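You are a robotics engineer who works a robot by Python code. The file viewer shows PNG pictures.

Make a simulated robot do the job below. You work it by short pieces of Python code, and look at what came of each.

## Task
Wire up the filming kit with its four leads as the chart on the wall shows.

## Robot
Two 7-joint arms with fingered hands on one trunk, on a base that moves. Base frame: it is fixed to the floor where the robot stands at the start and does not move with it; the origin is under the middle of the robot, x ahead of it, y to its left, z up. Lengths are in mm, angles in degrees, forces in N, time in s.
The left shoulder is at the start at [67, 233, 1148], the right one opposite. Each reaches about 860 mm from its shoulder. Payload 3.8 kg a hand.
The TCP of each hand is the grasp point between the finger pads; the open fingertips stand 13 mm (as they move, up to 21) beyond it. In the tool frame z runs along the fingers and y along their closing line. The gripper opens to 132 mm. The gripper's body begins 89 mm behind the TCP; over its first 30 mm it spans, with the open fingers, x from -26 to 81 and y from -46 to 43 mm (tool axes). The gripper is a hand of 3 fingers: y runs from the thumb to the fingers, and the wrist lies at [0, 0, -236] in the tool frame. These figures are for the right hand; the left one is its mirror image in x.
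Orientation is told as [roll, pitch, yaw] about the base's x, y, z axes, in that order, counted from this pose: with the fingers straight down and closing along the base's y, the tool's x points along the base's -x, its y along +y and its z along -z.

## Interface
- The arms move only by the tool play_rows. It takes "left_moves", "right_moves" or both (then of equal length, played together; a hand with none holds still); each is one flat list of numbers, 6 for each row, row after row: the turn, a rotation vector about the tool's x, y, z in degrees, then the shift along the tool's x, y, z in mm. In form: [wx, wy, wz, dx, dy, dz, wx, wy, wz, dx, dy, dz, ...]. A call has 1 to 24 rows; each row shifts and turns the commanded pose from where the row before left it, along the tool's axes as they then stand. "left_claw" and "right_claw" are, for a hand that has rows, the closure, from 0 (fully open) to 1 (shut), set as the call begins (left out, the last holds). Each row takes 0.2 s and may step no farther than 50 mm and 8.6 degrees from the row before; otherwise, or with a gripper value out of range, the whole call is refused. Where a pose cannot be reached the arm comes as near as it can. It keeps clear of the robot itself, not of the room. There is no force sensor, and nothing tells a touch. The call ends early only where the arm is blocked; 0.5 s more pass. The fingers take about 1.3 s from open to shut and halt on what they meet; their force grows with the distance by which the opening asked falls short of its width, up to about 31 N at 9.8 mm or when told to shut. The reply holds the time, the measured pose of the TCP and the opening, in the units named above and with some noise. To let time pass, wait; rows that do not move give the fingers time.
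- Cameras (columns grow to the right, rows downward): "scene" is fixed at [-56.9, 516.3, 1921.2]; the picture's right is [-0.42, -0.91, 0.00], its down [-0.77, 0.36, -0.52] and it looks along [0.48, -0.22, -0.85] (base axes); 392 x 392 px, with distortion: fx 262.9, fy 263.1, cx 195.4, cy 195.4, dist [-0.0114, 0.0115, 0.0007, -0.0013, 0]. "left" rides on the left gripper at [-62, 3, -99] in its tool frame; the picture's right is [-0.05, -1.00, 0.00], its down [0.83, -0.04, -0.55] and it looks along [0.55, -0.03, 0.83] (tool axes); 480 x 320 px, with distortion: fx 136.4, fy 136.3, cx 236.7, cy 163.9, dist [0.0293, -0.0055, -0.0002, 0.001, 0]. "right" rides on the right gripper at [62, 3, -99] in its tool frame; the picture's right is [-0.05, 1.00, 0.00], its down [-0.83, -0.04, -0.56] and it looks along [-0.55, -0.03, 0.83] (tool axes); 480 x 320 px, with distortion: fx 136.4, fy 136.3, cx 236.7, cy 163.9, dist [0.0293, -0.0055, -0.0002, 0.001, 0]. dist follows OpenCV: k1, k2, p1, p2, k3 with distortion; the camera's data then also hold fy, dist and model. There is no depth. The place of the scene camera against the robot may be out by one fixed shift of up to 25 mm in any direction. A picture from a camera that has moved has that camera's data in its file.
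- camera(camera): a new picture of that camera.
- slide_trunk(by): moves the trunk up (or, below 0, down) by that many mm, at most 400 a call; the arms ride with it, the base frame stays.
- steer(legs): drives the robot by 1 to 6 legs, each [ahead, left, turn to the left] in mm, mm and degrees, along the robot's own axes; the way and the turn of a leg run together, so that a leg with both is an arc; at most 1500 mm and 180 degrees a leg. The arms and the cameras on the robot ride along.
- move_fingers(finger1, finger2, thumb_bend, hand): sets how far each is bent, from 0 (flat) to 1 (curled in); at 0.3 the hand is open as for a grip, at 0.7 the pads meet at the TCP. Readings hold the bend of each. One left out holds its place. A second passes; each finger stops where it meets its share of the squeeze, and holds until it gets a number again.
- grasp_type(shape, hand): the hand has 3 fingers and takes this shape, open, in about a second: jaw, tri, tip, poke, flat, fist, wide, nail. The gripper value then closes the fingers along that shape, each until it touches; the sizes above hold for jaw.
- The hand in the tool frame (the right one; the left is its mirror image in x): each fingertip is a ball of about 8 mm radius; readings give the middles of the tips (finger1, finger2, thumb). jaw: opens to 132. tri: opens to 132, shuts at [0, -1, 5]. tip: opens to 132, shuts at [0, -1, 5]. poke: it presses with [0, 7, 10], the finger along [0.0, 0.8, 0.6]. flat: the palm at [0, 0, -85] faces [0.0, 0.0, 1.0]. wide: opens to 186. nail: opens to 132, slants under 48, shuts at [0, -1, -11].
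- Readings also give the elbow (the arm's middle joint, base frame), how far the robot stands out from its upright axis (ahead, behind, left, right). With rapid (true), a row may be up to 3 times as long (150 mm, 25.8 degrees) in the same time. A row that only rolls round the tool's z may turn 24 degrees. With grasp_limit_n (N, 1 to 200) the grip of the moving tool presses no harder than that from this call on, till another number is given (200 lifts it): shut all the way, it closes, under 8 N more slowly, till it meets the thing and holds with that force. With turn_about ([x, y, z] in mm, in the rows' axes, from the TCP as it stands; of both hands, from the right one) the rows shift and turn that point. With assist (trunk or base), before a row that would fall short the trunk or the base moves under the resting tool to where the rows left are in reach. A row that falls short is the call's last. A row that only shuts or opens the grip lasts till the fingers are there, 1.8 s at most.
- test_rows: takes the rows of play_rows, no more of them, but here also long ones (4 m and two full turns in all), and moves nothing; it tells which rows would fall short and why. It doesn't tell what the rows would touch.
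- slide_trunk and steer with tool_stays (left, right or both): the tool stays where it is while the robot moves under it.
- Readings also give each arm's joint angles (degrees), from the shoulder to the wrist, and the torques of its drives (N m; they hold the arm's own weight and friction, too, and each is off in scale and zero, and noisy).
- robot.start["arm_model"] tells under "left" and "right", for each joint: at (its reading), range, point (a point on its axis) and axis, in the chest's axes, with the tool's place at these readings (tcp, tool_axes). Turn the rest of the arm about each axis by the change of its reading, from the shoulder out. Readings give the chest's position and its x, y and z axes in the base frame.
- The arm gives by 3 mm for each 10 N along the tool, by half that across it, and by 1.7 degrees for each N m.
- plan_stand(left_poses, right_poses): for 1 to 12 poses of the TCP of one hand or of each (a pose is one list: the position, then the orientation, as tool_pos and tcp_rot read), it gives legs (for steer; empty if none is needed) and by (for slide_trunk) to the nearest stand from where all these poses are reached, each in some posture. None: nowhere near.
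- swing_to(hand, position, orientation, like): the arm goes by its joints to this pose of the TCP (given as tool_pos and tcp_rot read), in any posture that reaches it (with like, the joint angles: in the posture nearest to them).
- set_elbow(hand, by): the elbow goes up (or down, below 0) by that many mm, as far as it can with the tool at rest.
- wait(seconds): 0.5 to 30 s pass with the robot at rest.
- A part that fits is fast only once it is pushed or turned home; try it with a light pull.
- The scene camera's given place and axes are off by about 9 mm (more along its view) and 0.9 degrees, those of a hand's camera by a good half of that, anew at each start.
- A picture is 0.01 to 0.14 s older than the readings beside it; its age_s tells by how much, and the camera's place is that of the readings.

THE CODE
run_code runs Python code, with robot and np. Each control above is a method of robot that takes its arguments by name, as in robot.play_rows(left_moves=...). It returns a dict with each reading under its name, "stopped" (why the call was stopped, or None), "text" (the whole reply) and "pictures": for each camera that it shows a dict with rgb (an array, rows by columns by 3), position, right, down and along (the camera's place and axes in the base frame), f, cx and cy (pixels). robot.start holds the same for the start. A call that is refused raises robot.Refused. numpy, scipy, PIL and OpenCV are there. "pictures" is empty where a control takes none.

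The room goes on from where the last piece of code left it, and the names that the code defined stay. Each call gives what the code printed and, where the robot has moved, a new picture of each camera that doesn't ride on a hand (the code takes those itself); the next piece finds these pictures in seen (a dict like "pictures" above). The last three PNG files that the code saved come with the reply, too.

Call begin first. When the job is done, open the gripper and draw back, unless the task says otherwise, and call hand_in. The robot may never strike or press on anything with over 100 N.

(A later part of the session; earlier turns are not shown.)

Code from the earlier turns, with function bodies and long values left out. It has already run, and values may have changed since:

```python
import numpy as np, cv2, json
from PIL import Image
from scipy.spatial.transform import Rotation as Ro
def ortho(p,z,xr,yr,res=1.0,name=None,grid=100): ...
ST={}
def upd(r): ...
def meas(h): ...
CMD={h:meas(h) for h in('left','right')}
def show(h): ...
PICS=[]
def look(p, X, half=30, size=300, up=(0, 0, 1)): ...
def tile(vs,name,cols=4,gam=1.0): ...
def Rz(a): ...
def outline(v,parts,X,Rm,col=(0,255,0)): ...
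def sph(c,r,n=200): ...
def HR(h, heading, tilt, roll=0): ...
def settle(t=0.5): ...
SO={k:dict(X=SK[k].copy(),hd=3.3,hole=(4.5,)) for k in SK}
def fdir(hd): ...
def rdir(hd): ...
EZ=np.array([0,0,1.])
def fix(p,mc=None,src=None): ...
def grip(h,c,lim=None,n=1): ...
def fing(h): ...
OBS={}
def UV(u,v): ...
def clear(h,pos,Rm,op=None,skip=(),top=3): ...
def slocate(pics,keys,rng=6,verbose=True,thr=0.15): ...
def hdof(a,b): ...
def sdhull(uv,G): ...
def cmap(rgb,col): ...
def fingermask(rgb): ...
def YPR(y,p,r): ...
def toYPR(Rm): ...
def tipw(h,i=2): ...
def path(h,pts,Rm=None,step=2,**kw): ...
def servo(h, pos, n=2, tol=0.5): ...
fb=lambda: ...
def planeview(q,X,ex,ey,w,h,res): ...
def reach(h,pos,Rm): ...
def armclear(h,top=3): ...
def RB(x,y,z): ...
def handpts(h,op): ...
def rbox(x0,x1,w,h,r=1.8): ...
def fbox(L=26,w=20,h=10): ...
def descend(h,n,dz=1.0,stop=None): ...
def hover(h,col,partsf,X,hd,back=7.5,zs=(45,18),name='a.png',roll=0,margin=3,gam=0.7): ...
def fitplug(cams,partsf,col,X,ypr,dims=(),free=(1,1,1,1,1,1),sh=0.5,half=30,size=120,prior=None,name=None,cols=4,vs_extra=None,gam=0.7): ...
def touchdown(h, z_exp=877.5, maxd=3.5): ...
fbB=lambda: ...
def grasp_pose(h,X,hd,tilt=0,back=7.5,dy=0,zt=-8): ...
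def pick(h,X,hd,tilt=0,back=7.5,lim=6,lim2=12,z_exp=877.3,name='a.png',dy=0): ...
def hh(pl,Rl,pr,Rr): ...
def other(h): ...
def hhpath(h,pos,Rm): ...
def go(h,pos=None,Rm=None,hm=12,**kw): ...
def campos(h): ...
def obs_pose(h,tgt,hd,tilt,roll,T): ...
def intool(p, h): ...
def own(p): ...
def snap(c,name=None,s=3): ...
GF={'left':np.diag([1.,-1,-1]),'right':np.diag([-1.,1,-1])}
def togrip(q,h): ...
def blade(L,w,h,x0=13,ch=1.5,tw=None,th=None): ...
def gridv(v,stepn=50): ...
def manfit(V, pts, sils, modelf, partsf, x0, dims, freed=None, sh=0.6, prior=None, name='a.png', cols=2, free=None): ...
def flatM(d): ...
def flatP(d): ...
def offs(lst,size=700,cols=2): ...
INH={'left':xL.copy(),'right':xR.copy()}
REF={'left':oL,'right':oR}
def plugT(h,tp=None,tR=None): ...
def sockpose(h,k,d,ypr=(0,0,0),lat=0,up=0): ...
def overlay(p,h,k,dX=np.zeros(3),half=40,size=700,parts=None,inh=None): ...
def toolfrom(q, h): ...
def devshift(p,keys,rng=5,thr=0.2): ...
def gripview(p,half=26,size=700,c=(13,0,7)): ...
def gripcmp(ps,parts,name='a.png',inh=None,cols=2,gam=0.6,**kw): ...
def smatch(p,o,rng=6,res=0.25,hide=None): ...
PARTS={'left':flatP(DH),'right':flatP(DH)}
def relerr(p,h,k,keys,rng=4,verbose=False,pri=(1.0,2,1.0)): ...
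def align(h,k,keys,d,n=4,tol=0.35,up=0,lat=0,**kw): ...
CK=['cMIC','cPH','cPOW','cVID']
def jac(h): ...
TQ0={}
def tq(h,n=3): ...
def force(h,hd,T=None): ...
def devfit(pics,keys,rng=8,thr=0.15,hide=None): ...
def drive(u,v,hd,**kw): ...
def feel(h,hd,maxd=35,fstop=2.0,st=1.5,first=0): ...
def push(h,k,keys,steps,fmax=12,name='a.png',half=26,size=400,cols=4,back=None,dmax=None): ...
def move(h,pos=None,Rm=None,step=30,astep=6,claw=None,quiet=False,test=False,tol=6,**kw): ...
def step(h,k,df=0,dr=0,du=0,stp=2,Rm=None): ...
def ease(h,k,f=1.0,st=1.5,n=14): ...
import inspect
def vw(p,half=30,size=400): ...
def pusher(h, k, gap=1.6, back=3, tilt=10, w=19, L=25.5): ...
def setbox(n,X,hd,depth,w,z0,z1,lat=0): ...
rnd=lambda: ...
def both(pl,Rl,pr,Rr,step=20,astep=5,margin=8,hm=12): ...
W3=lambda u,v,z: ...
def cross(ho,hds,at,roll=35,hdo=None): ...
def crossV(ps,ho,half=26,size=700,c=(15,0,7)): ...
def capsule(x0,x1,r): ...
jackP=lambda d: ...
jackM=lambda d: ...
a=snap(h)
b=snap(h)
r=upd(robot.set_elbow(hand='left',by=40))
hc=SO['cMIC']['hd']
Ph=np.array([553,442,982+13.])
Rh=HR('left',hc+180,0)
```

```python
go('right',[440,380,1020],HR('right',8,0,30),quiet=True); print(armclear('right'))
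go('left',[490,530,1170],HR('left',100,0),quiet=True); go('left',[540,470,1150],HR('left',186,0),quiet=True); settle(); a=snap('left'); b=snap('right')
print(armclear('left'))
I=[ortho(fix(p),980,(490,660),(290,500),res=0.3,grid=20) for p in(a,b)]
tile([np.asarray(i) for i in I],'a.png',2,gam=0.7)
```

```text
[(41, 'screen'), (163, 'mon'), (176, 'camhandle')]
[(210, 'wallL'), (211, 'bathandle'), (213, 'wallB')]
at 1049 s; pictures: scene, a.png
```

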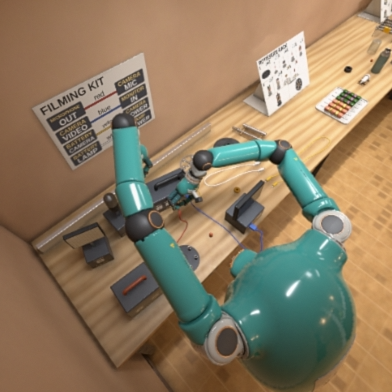

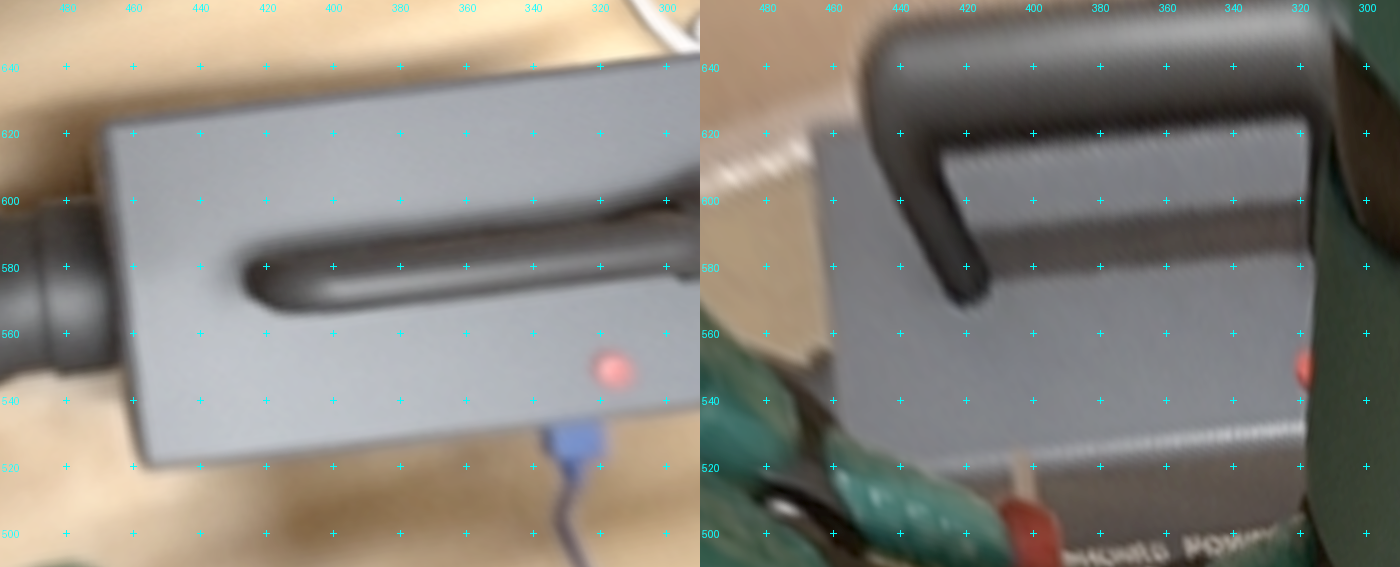

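```python
OBS['camhandle']={'c':np.array([583,350,1003.]),'R':Rz(hc),'h':np.array([9,77,23.])}
setbox('cam',(SO['cMIC']['X']+SO['cVID']['X'])/2,hc,105,186,879,980)
Ph=np.array([549,442,980+13.]); Rh=HR('left',hc+180,0)
for roll in(25,30,35):
    P,Rm=sockpose('right','cMIC',-13,ypr=(0,-1,roll)); print(roll,clear('right',P,Rm),hh(Ph,Rh,P,Rm))
print(clear('left',Ph,Rh))
def press(h,F=15,maxd=22,st=1.5,hd=0):
    TQ0[h]=tq(h); log=[]; z0=CMD[h][0][2]
    while z0-CMD[h][0][2]<maxd:
        move(h,CMD[h][0]-[0,0,st],quiet=True,tol=25); Fz=force(h,hd); log.append((round(float(CMD[h][0][2]),1),float(meas(h)[0][2]),round(float(Fz[2]),1)))
        if Fz[2]<-F: break
    print(log); fing(h)
go('left',Ph+[0,0,50],Rh,step=15,margin=2,quiet=True); servo('left',Ph+[0,0,50]); go('left',CMD['left'][0]-[0,0,43],step=6,margin=2,quiet=True); servo('left',Ph+[0,0,7])
grip('left',0.97,lim=30)
press('left',15); a=snap('left','a.png',2)
```

```text
25 [(0.8, 'cam'), (10.6, 'lens'), (29.3, 'bench')] 9.148003655418997
30 [(0.5, 'cam'), (10.5, 'lens'), (26.7, 'bench')] 9.546073650470468
35 [(-3.6, 'cam'), (10.5, 'lens'), (24.1, 'bench')] 10.143286213062183
[(0.0, 'cam'), (6.2, 'camhandle'), (10.1, 'lens')]
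[(999.9, 1000.1, -0.7), (998.4, 998.0, -1.0), (996.9, 997.2, -0.6), (995.4, 995.5, -0.7), (993.9, 994.6, -2.6), (992.4, 994.3, -4.3), (990.9, 994.1, -7.2), (989.4, 993.8, -9.4), (987.9, 993.7, -12.5), (986.4, 994.2, -14.5), (984.9, 994.2, -17.7)]
left jaw open 2.5 bend [0.69, 0.69, 0.69] tips [[-11.9, 10.0, 6.4], [12.2, 10.1, 4.6], [0.0, -10.5, 4.1]]
at 1061 s; pictures: scene, a.png
```

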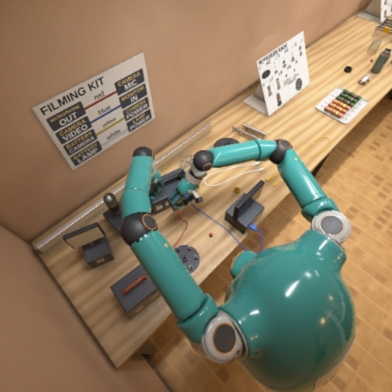

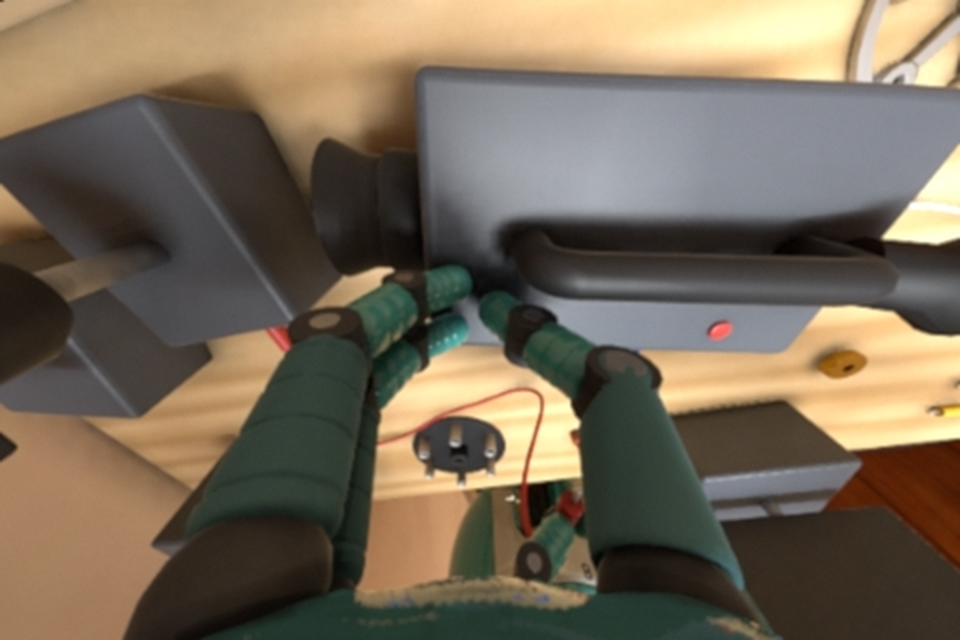

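```python
h='right'; k='cMIC'; ps=[]
for d,lat,up in((50,25,35),(40,12,10),(22,0,0)):
    P,Rm=sockpose(h,k,d,ypr=(0,-1,25),lat=lat,up=up); go(h,P,Rm,step=12,quiet=True,margin=5); settle(); ps.append(snap(h)); print(armclear('right'))
for p in ps:
    q=fix(p); tp,tR=toolfrom(q,h); Rp=tR@GF[h]@YPR(*INH[h][3:]); c=tp+tR@GF[h]@INH[h][:3]
    print([(kk,(lambda m: m and (round(m[1],3),round(m[2],2),np.round(m[3],1)))(smatch(q,SO[kk],6,hide=[c+W@Rp.T for W in PARTS[h]]))) for kk in CK[:3]])
tile([overlay(p,h,k,parts=PARTS[h],half=60,size=530) for p in ps],'a.png',3)
```

```text
[(8, 'screen'), (139, 'camhandle'), (140, 'mon')]
[(-4, 'screen'), (114, 'camhandle'), (125, 'mon')]
[(-9, 'screen'), (93, 'camhandle'), (110, 'cam')]
[('cMIC', (0.026, 0.1, array([ 0.7, -1. ]))), ('cPH', (0.029, 0.0, array([ 1.5, -0.7]))), ('cPOW', (0.238, 0.43, array([ 0.8, -0.2])))]
[('cMIC', (0.022, 0.0, array([ 1., -1.]))), ('cPH', (0.029, 0.0, array([ 1.9, -0.5]))), ('cPOW', None)]
[('cMIC', (0.035, 0.0, array([ 0.7, -1.6]))), ('cPH', (0.053, 0.02, array([ 1.6, -1.3]))), ('cPOW', None)]
at 1067 s; pictures: scene, a.png
```

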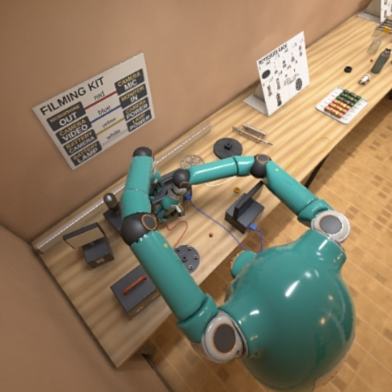

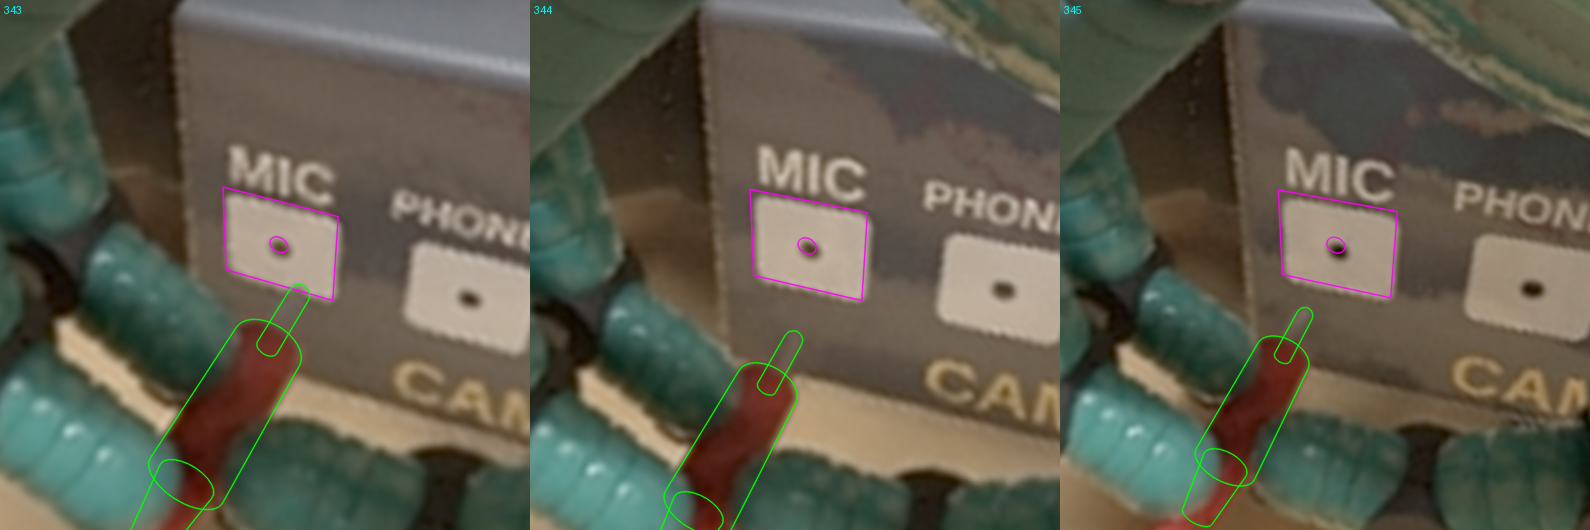

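```python
print(ST['right_elbow'],ST['right_joint angles'])
r=upd(robot.set_elbow(hand='right',by=70)); print(r['stopped'],ST['right_elbow'],armclear('right'),ST['right_joint angles']); show('right')
s=snap('scene')
old=[p for p in PICS if p['cam']=='scene']; print([p['id'] for p in old])
cr=lambda p: np.asarray(Image.fromarray(np.asarray(p['rgb']).astype(np.uint8)).crop((205,165,285,265)).resize((640,800),Image.LANCZOS))
tile([cr(old[-2]),cr(s)],'a.png',2)
```

```text
[414.1, 45.5, 1128.5] [98.3, 31.2, -69.8, 79.9, 92.9, -67.5, -17.6]
None [409.9, 51.5, 1198.5] [(52, 'screen'), (92, 'camhandle'), (109, 'cam')] [112.8, 33.7, -92.0, 80.2, 111.8, -52.2, -21.3]
right pos [461.6 432.1 917.5] rpy [24.9  0.8  9. ] err [-0.68 -0.84 -1.05] [-0.17  0.11 -0.17] open 3.4 j [112.8, 33.7, -92.0, 80.2, 111.8, -52.2, -21.3] elb [409.9, 51.5, 1198.5]
[0, 17, 30, 88, 91, 95, 106, 128, 133, 150, 151, 181, 183, 185, 186, 189, 190, 195, 307, 346]
at 1068 s; pictures: scene, a.png
```

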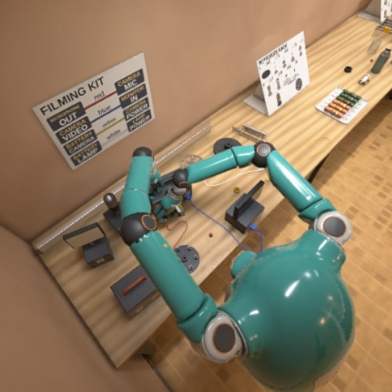

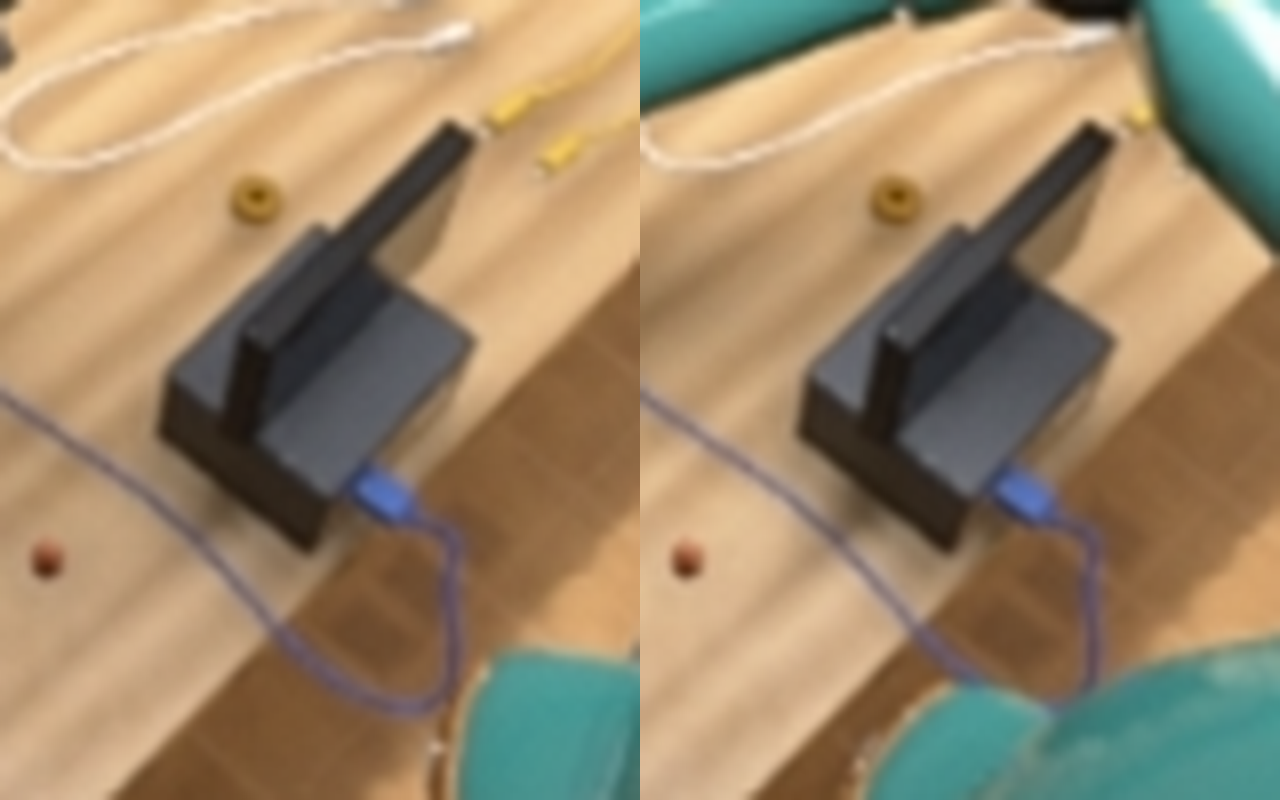

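```python
def chk():
    a={k_:armclear(k_)[0] for k_ in('left','right')}
    if min(v[0] for v in a.values())<20: print('ARM NEAR',a)
    return a
settle(); ps.append(snap(h))
d0=SO['cVID']['X']-SO['cPOW']['X']
devfit(ps,CK[:3]); SO['cVID']['X']=SO['cPOW']['X']+Rz(SO['cMIC']['hd']-SO['cVID']['hd'])@d0; SO['cVID']['hd']=SO['cMIC']['hd']
P,Rm=sockpose(h,k,10,ypr=(0,-1,25)); go(h,P,Rm,step=4,margin=2,quiet=True,hm=5)
p,e,dX=align(h,k,[k],9)
p2,e,dX2=align(h,k,[k],3.5); print(chk())
tile([overlay(p,h,k,dX,parts=PARTS[h],half=22,size=700),overlay(p2,h,k,dX2,parts=PARTS[h],half=22,size=700)],'a.png',2)
```

```text
[(343, 'cMIC'), (343, 'cPH'), (344, 'cMIC'), (344, 'cPH'), (345, 'cMIC'), (345, 'cPH'), (347, 'cMIC'), (347, 'cPH')] rms px 0.18726835360828953 {'cMIC': array([517.17, 432.24, 925.17]), 'cPH': array([522.  , 388.74, 925.17]), 'cPOW': array([526.9 , 343.19, 925.17])} hd 6.389397288127269
pic 348 tip fwd/right/up [-11.45   0.32   0.73] ang [ 0.15 -1.16 24.94] dX(f,r,u) [ 0.37 -0.4   0.48] ['cMIC']
pic 349 tip fwd/right/up [-9.05  0.08  0.16] ang [ 0.14 -1.16 24.94] dX(f,r,u) [ 0.23 -1.19  0.39] ['cMIC']
pic 350 tip fwd/right/up [-8.97 -0.08  0.23] ang [ 0.14 -1.16 24.94] dX(f,r,u) [ 0.21 -1.12  0.35] ['cMIC']
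pic 351 tip fwd/right/up [-3.4   0.15 -1.03] ang [ 0.14 -1.16 24.95] dX(f,r,u) [-0.41 -0.46 -0.41] ['cMIC']
pic 352 tip fwd/right/up [-3.43  0.4   0.89] ang [ 0.15 -1.17 24.94] dX(f,r,u) [-0.29 -0.   -0.32] ['cMIC']
pic 353 tip fwd/right/up [-2.92  0.18 -0.66] ang [ 0.14 -1.16 24.94] dX(f,r,u) [0.18 0.21 0.18] ['cMIC']
{'left': (117, 'michead'), 'right': (46, 'screen')}
at 1076 s; pictures: scene, a.png
```

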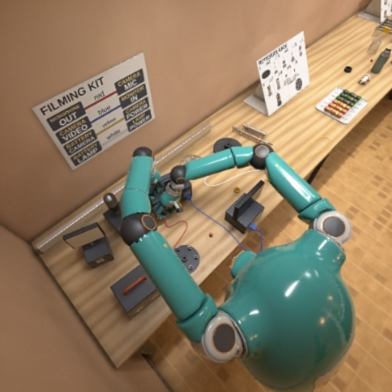

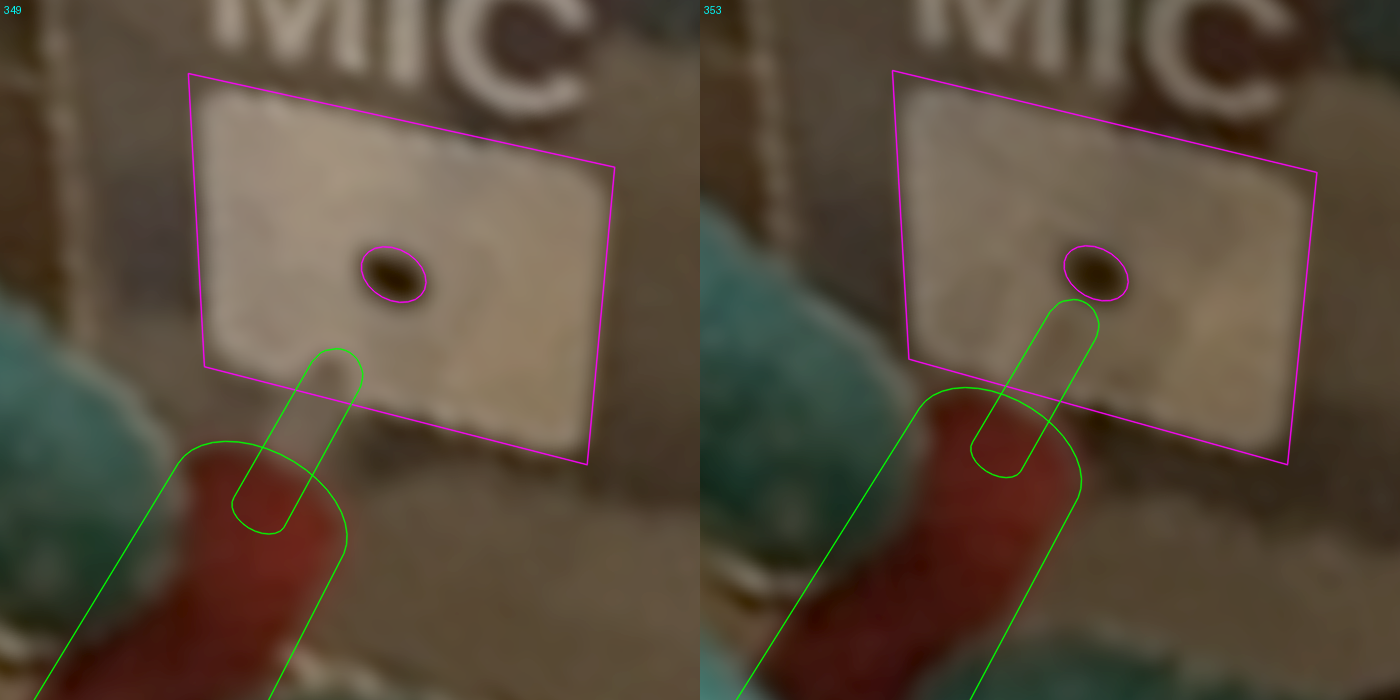

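```python
TQ0[h]=tq(h); X0c=SO[k]['X'].copy(); step(h,k,0,-0.1,0.3)
p=push(h,k,CK,[2]*7,fmax=6,dmax=6); print(chk())
```

```text
pic 354 tip fwd/right/up [-1.53 -0.25 -0.39] ang [ 0.14 -1.16 24.94] dX(f,r,u) [ 0.19 -0.26  0.01] ['cMIC']
    cmd-meas fwd 0.7 F [-0.15  0.38  0.47] back  open 3.4 sock [517.17 432.24 925.17]
pic 355 tip fwd/right/up [ 0.06 -0.07  0.4 ] ang [ 0.14 -1.15 24.86] dX(f,r,u) [0.82 0.74 0.  ] ['cMIC']
    cmd-meas fwd 0.7 F [0.11 0.94 0.96] back  open 3.4 sock [517.17 432.24 925.17]
pic 356 tip fwd/right/up [3.29 0.03 0.05] ang [ 0.15 -1.06 24.93] dX(f,r,u) [-1.08 -0.39 -0.01] ['cMIC']
    cmd-meas fwd 1.5 F [ 0.72 -0.21 -0.1 ] back  open 3.4 sock [516.1  432.12 925.17]
no plate
pic 357 tip fwd/right/up [ 5.31 -0.92  0.92] ang [ 0.15 -1.08 24.84] dX(f,r,u) [0. 0. 0.] []
    cmd-meas fwd 1.4 F [ 1.85 -0.32  0.24] back  open 3.4 sock [516.1  432.12 925.17]
no plate
pic 358 tip fwd/right/up [ 6.72 -0.5   0.06] ang [ 0.14 -1.06 24.84] dX(f,r,u) [0. 0. 0.] []
    cmd-meas fwd 2.4 F [ 4.59 -0.91 -0.71] back  open 3.2 sock [516.1  432.12 925.17]
{'left': (117, 'michead'), 'right': (44, 'screen')}
at 1080 s; pictures: scene, a.png
```

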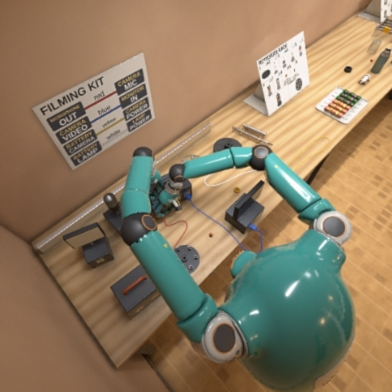

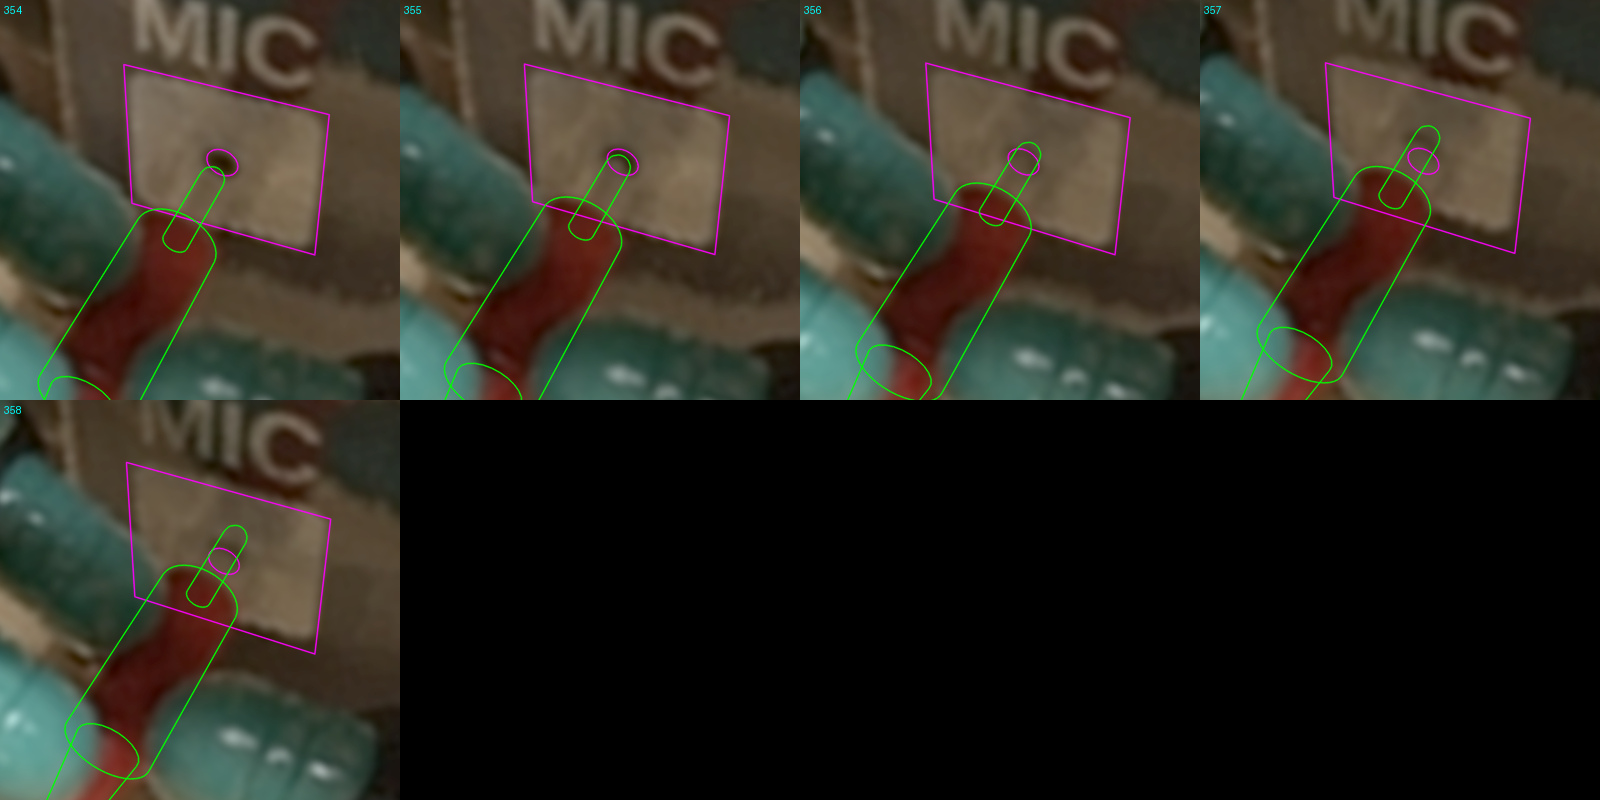

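```python
dd=X0c-SO[k]['X']
for kk in CK: SO[kk]['X']=SO[kk]['X']+dd
def depth(h,k):
    tip,_=plugT(h); o=SO[k]; e=tip-o['X']; return np.array([e@fdir(o['hd']),e@rdir(o['hd']),e[2]])
def shove(h,k,n=12,st=1.5,fmax=22,dmax=15,name='a.png',half=26,size=400):
    vs=[]; hd=SO[k]['hd']; o=other(h); p0=meas(o)[0]
    for i in range(n):
        step(h,k,st); Fz=force(h,hd); e=depth(h,k); p=snap(h)
        print('F %5.1f %5.1f %5.1f  depth %5.1f %4.1f %4.1f  holder moved %4.1f'%(*Fz,*e,(meas(o)[0]-p0)@fdir(hd)),ST[h+'_opening'])
        vs.append(overlay(p,h,k,parts=PARTS[h],half=half,size=size))
        if Fz[0]>fmax or e[0]>dmax: break
    tile(vs,name,4); print(chk()); return p
grip(h,1,lim=20); settle()
p=shove(h,k)
```

```text
F   2.8  -0.0   0.4  depth   8.6 -1.3  0.5  holder moved -1.0 1.3
F   3.5   0.9   0.3  depth   8.9 -1.1  0.3  holder moved -1.1 1.3
F   6.2  -0.6  -0.7  depth  10.5  0.9  0.4  holder moved -1.1 1.3
F   8.3  -1.4  -0.6  depth  10.3 -1.1 -0.3  holder moved -1.1 1.3
F   9.6  -1.3   0.8  depth  10.8 -1.3 -0.0  holder moved -1.1 1.2
F  10.3  -1.0  -0.6  depth  11.3 -0.9 -0.4  holder moved -1.1 1.2
F   8.9  -0.5   0.3  depth  12.8 -0.6  2.5  holder moved -1.0 1.3
F   9.4  -0.5  -0.3  depth  15.3 -1.3  1.4  holder moved -1.0 1.3
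{'left': (118, 'michead'), 'right': (41, 'screen')}
at 1085 s; pictures: scene, a.png
```

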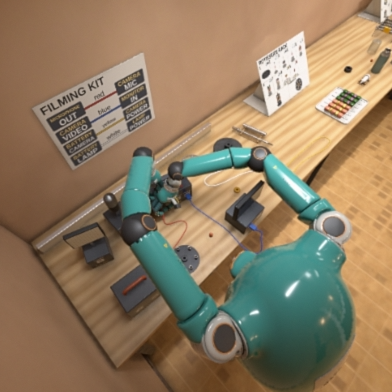

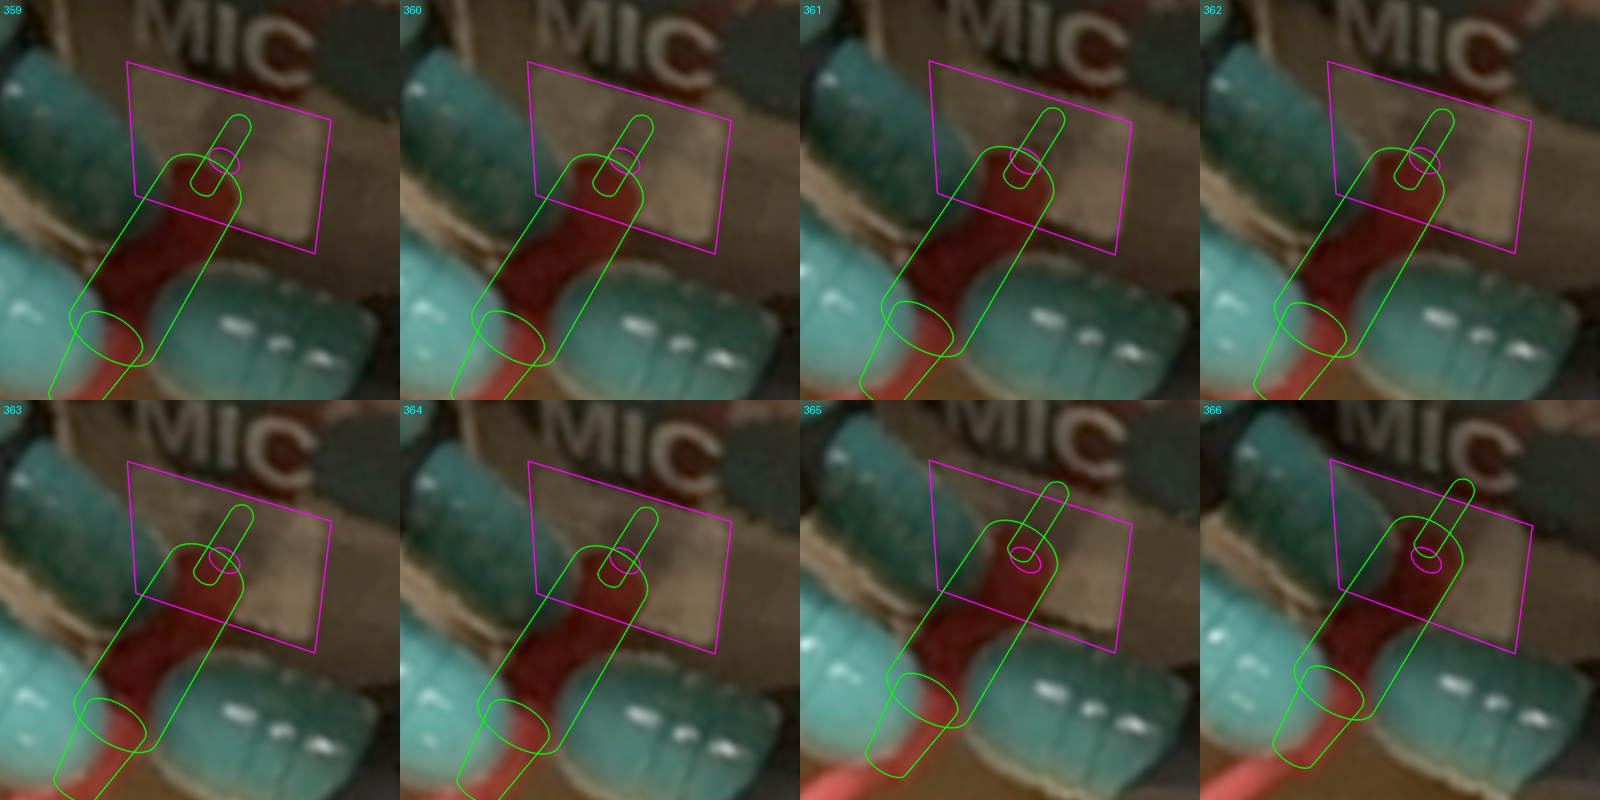

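```python
p=shove(h,k,n=6,fmax=18,dmax=19)
def pulltest(h,k,F=4,n=6,st=1.0):
    hd=SO[k]['hd']; log=[]
    for i in range(n):
        step(h,k,-st); Fz=force(h,hd); log.append((round(float(Fz[0]),1),round(float(depth(h,k)[0]),1)))
        if Fz[0]<-F: break
    print('pull',log); p=snap(h); log=[]
    for i in range(8):
        step(h,k,1.5); Fz=force(h,hd); log.append((round(float(Fz[0]),1),round(float(depth(h,k)[0]),1)))
        if Fz[0]>6: break
    print('back',log); ease(h,k,1.0,1.0); return p
ease(h,k,1.0,1.5); a=snap(h); b=pulltest(h,k); c=snap(h)
tile([overlay(p,h,k,parts=PARTS[h],half=26,size=520) for p in(a,b,c)],'b.png',3)
```

```text
F  10.2  -0.1  -0.5  depth  15.3 -1.3  1.4  holder moved  0.0 1.3
F  13.2  -1.4  -1.4  depth  15.6 -1.2  1.6  holder moved -0.1 1.2
F  16.2  -2.8  -2.2  depth  15.8 -1.4  1.4  holder moved -0.1 1.2
F  18.9  -4.0  -2.3  depth  15.5 -0.2  1.2  holder moved -0.1 1.2
{'left': (119, 'michead'), 'right': (43, 'screen')}
ease [(13.9, -19.5), (12.4, -19.5), (9.9, -19.6), (8.2, -19.6), (5.3, -19.6), (2.6, -19.8), (-0.7, -19.9)]
pull [(-4.4, 15.7)]
back [(-1.0, 15.7), (2.1, 15.8), (6.0, 15.8), (7.2, 15.9)]
ease [(6.0, -19.1), (5.7, -19.1), (2.7, -19.2), (1.4, -19.2), (-2.1, -19.2)]
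at 1096 s; pictures: scene, a.png, b.png
```

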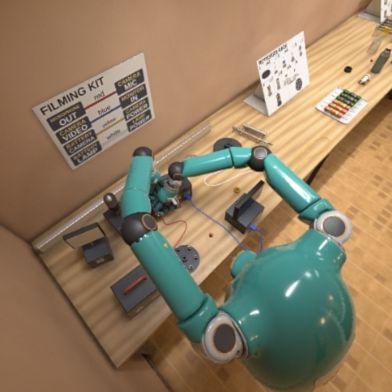

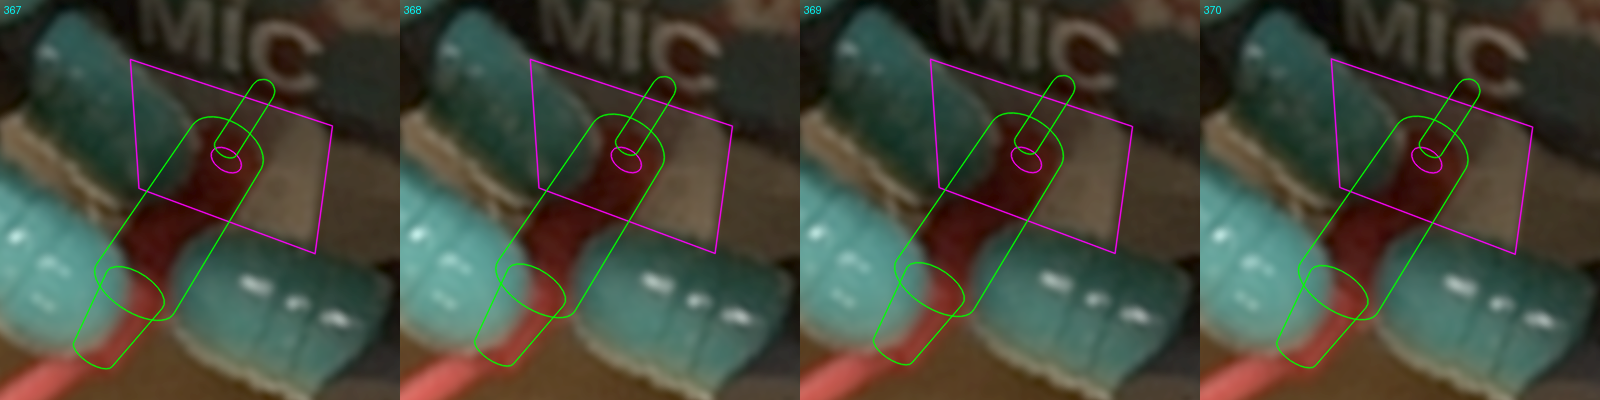

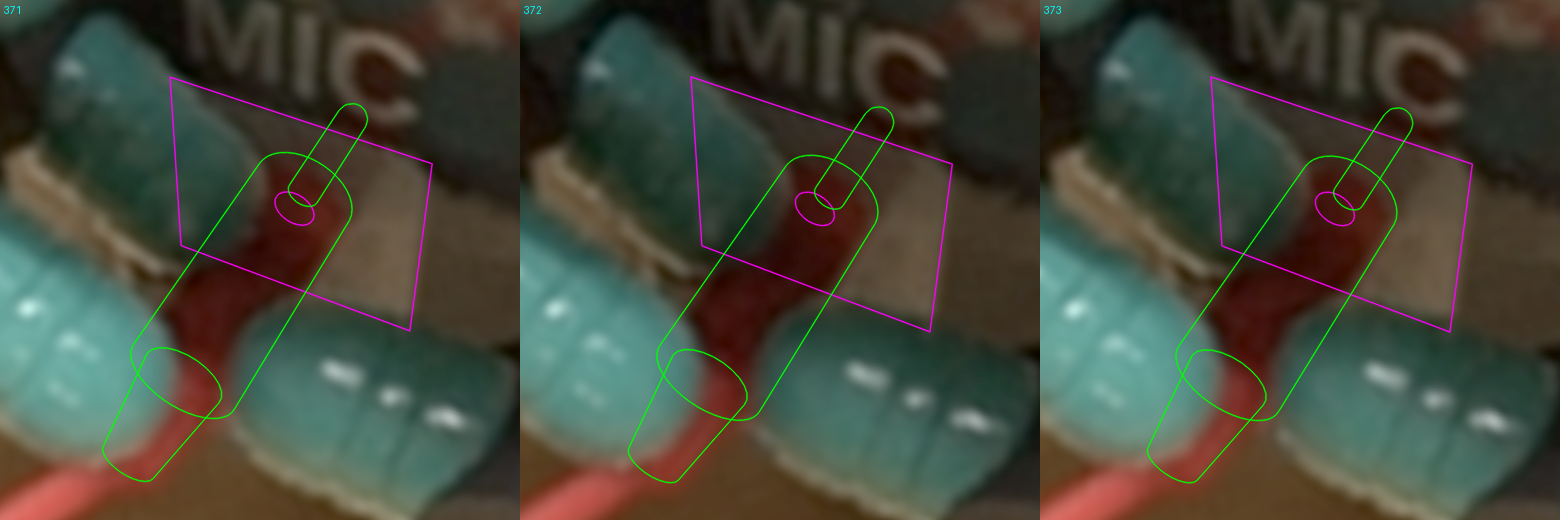

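```python
hc=SO[k]['hd']
grip(h,0.84); settle(); fing(h)
Rm=CMD[h][1]; move(h,CMD[h][0]-4*fdir(hc)-10*Rm[:,2],step=4,quiet=True); move(h,CMD[h][0]-10*fdir(hc)-25*Rm[:,2],step=8,quiet=True); settle(); a=snap(h)
move('left',CMD['left'][0]+[0,0,14],step=3,quiet=True,tol=25); move('left',CMD['left'][0]+[0,0,60],step=15,quiet=True)
go(h,[440,370,1030],HR(h,8,0,10),quiet=True,margin=3); print(chk())
# side-on view: left camera above the plug, nearly in the face plane
Pv=SO[k]['X']-24*fdir(hc)-70*rdir(hc)+[0,0,62]; Rv=HR('left',hc+90,0)
print(clear('left',Pv,Rv),hh(Pv,Rv,*CMD['right']))
tile([overlay(a,h,k,half=36,size=700)],'a.png',1)
```

```text
right nail open 20.5 bend [0.69, 0.69, 0.52] tips [[11.9, 17.8, -10.5], [-11.9, 19.1, -10.5], [0.3, -19.9, -11.6]]
{'left': (163, 'michead'), 'right': (124, 'screen')}
[(19.6, 'lens'), (25.8, 'cam'), (29.9, 'mic')] 12.66002401393228
at 1106 s; pictures: scene, a.png
```

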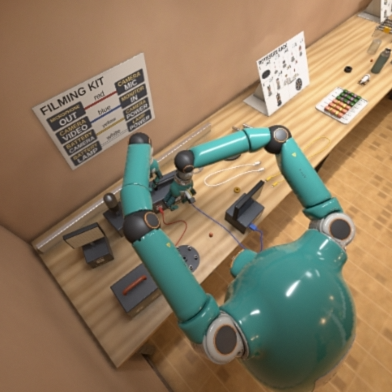

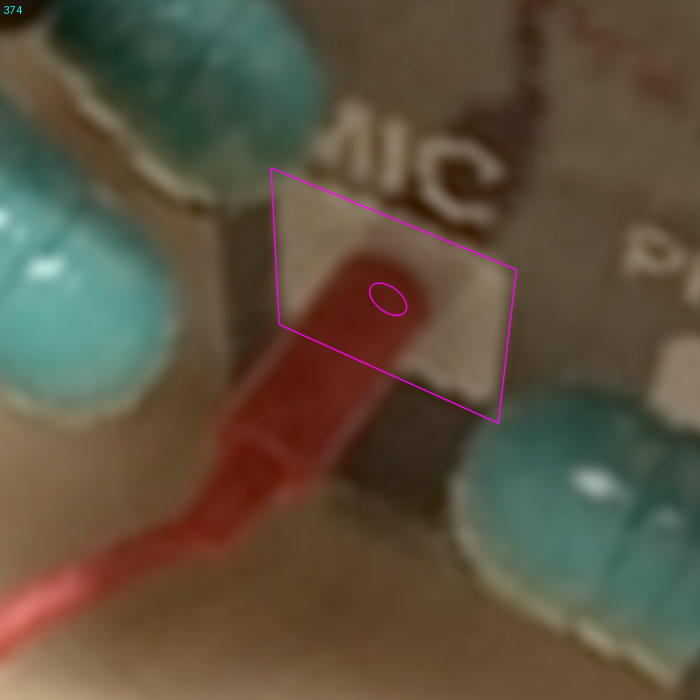

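```python
go('right',[450,250,1130],HR('right',8,0,0),quiet=True); print(chk())
go('left',[500,490,1130],HR('left',140,0),quiet=True,margin=5); go('left',Pv+[0,0,60],Rv,quiet=True,margin=5); go('left',Pv,Rv,quiet=True,margin=5,step=12); settle(); a=snap('left'); print(chk())
hm_=SO['mOUT']['hd']
Pv2=SO['mOUT']['X']-22*fdir(hm_)-70*rdir(hm_)+[0,0,50]; Rv2=HR('left',hm_+90,0); print(clear('left',Pv2,Rv2))
def gapview(p,k,size=700,half=30): 
    return look(fix(p),SO[k]['X']-10*fdir(SO[k]['hd']),half,size,up=-rdir(SO[k]['hd']))
tile([gapview(a,'cMIC')],'a.png',1,gam=0.6)
```

```text
{'left': (163, 'michead'), 'right': (168, 'screen')}
{'left': (83, 'michead'), 'right': (170, 'screen')}
[(-16.5, 'lamppanel'), (14.4, 'mic'), (14.6, 'lamp')]
at 1114 s; pictures: scene, a.png
```

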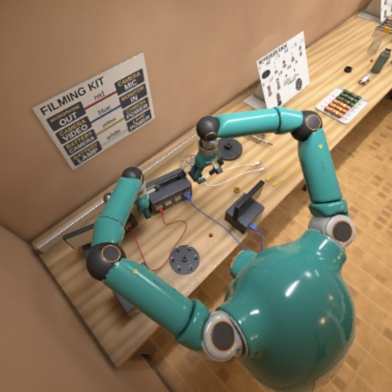

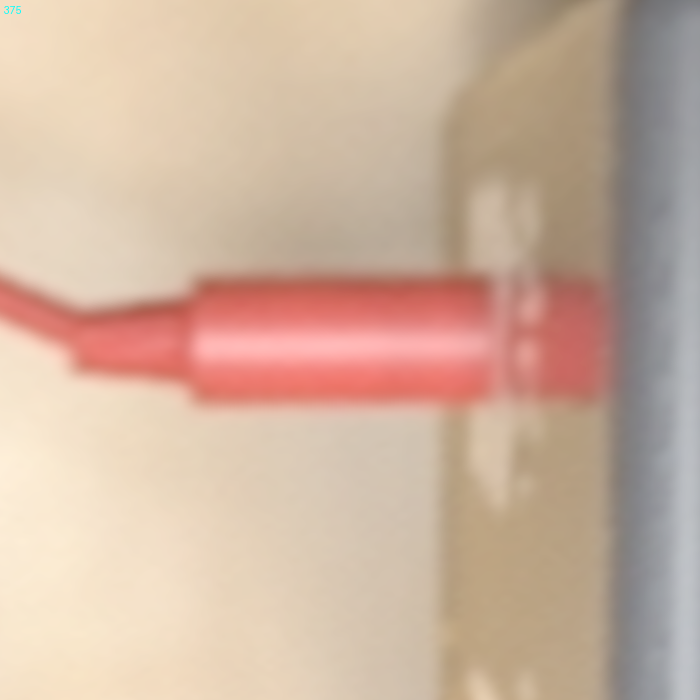

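```python
go('left',Pv+[-40,0,110],quiet=True,margin=5); go('left',[400,540,1100],HR('left',20,0),quiet=True); print(chk())
upd(robot.grasp_type(shape='nail',hand='left')); grip('left',0.84)
upd(robot.grasp_type(shape='jaw',hand='right')); grip('right',0.97)
OBS['lens']['c'][0]=567
setbox('mic',SO['mOUT']['X'],20.3,104,84,879,956)
cm=SO['mOUT']['X']+51*fdir(20.3)
OBS['michead']={'c':np.r_[cm[:2],1058],'R':Rz(20.3),'h':np.array([21,21,58.])}
OBS['micstem']={'c':np.r_[cm[:2],978],'R':Rz(20.3),'h':np.array([7,7,22.])}
def shoulder(h,u,v,hd,x=62,z=1160): return np.r_[UV(u,v),0]+Rz(hd)@np.array([x,234 if h=='left' else -234,z])
def holdsearch(h,dev,sh,others,rmax=595,N=6000,seed=0,tmax=50,hdr=(-180,180),xy=None):
    rg=np.random.default_rng(seed); b=OBS[dev]; top=b['c'][2]+b['h'][2]; Q=handpts(h,3); res=[]
    tips=np.array([[12,9.5,5],[-12,9.5,5],[0,-10,4.]])
    for i in range(N):
        a=rg.uniform(-1,1,2)*(b['h'][:2]-9) if xy is None else np.array([rg.uniform(*xy[0]),rg.uniform(*xy[1])])
        C=b['c']+b['R']@np.r_[a,0]; C[2]=top+8
        az=rg.uniform(0,360); t=rg.uniform(0,tmax); hd=rg.uniform(*hdr)
        Rm=Ro.from_rotvec(np.radians(t)*np.cross(EZ,fdir(az))).as_matrix()@HR(h,hd,0)
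        T=tips@Rm.T; P=C-T[np.argmin(T[:,2])]
        r=np.linalg.norm(P-236*Rm[:,2]-sh)
        if r>rmax: continue
        c=clear(h,P,Rm,op=3,skip=(dev,),top=1)[0]
        W=P+Q[:,:3]@Rm.T; own_=(W[:,2]-Q[:,3]-top)[Q[:,2]<-8].min()
        if own_<3: continue
        m=min((hh(P,Rm,*o) if h=='left' else hh(*o,P,Rm)) for o in others)
        res.append((min(c[0],m,22)-0.15*t-0.05*np.linalg.norm(a),c,round(m,1),a.round(),round(az),round(t),round(hd),round(r),P,Rm))
    res.sort(key=lambda x:-x[0])
    for x in res[:6]: print(round(x[0],1),*x[1:8])
    return res
Gm,Rgm=grasp_pose('left',SO['mOUT']['X']-13.5*fdir(20.3),20.3,0,back=9)
for bs in((55,206,14),(60,235,28)):
    print(bs); res=holdsearch('right','mic',shoulder('right',*bs),[(Gm,Rgm),(Gm+[0,0,40]-10*fdir(20),Rgm)],N=15000)
```

```text
{'left': (43, 'wallL'), 'right': (165, 'screen')}
(55, 206, 14)
-16.8 (-6.4, 'micstem') -8.6 [  1. -26.] 253 46 95 581
-18.9 (-10.5, 'michead') 5.2 [  3. -27.] 258 47 49 587
-20.3 (-11.7, 'michead') -1.3 [  3. -27.] 253 48 62 578
-21.5 (-11.7, 'michead') -14.7 [-12. -20.] 247 38 -154 589
-23.4 (-14.8, 'michead') -2.5 [ 11. -20.] 246 49 66 575
-24.3 (-10.5, 'micstem') -17.0 [ -7. -18.] 244 42 70 579
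(60, 235, 28)
-5.5 (1.7, 'michead') 7.4 [ 40. -29.] 235 31 162 571
-8.2 (-1.9, 'micstem') 3.9 [ 11. -33.] 266 30 137 569
-8.5 (-2.6, 'michead') 1.7 [-35. -30.] 278 24 -156 570
-9.3 (0.1, 'michead') 16.5 [ 29. -24.] 282 50 -84 577
-9.5 (-3.9, 'michead') 4.8 [-33. -30.] 286 22 -152 585
-10.5 (-4.2, 'michead') 26.8 [ 17. -28.] 250 31 171 563
at 1129 s; pictures: scene
```

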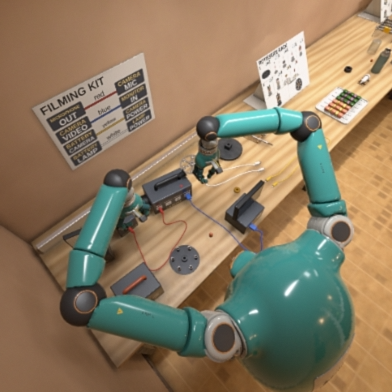

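```python
go('left',[440,540,1120],HR('left',20,0),quiet=True); print(chk())
upd(robot.grasp_type(shape='jaw',hand='left')); grip('left',0.97)
upd(robot.grasp_type(shape='nail',hand='right')); grip('right',0.84)
def regrip_pose(h,k,gap,back=9,roll=0,zt=7.4,yaw=0,lat=0):
    hd=SO[k]['hd']; Rg=HR(h,hd+yaw,0,roll); c=SO[k]['X']-(13+gap)*fdir(hd)
    return c-Rg@GF[h]@np.array([back,lat,zt]),Rg
Gm,Rgm=regrip_pose('right','mOUT',0.5,roll=25); print(clear('right',Gm,Rgm),np.linalg.norm(Gm-236*Rgm[:,2]-shoulder('right',60,220,20)))
res=holdsearch('left','mic',shoulder('left',60,220,20),[(Gm,Rgm),(Gm-40*Rgm[:,2]-10*fdir(20),Rgm)],N=15000)
```

```text
{'left': (76, 'wallL'), 'right': (165, 'screen')}
[(1.0, 'mic'), (24.8, 'michead'), (25.0, 'bench')] 592.5494837619176
-1.2 (5.5, 'lamppanel') 50.8 [31. 26.] 151 31 -128 550
-4.5 (2.6, 'micstem') 28.7 [30. 30.] 129 33 -109 577
-6.5 (0.1, 'michead') 30.5 [41. 32.] 157 26 -89 554
-6.9 (1.1, 'micstem') 33.4 [39. 21.] 128 38 -93 588
-8.2 (-3.7, 'micstem') 0.7 [-6. 32.] 134 19 -82 556
-9.7 (-2.5, 'micstem') 17.8 [ 8. 31.] 116 38 -84 591
at 1140 s; pictures: scene
```

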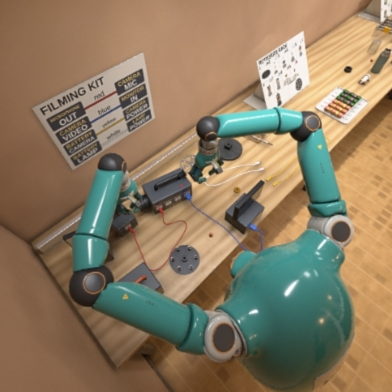

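```python
h='left'
go(h,[470,560,1190],HR(h,20,15),quiet=True,margin=5); print(chk())
grip(h,0.6); settle(); a=snap(h)
drive(62,222,21,tool_stays='left')
go(h,[545,600,1200],HR(h,20,15),quiet=True,margin=5); settle(); b=snap(h)
go(h,[530,570,1170],HR(h,20,15),quiet=True,margin=5); settle(); c=snap(h); print(chk())
Hc=np.r_[cm[:2],1095.]
tile([outline(look(fix(p),Hc,45,530),[sph(np.zeros(3),21)],Hc,np.eye(3)) for p in(a,b,c)],'a.png',3,gam=0.7)
```

```text
{'left': (73, 'wallL'), 'right': (165, 'screen')}
drive None [-17.  231.3  20.9] uv [ 63.13 223.17] arms (79, 'wallL') (142, 'screen')
{'left': (127, 'wallL'), 'right': (144, 'screen')}
at 1148 s; pictures: scene, a.png
```

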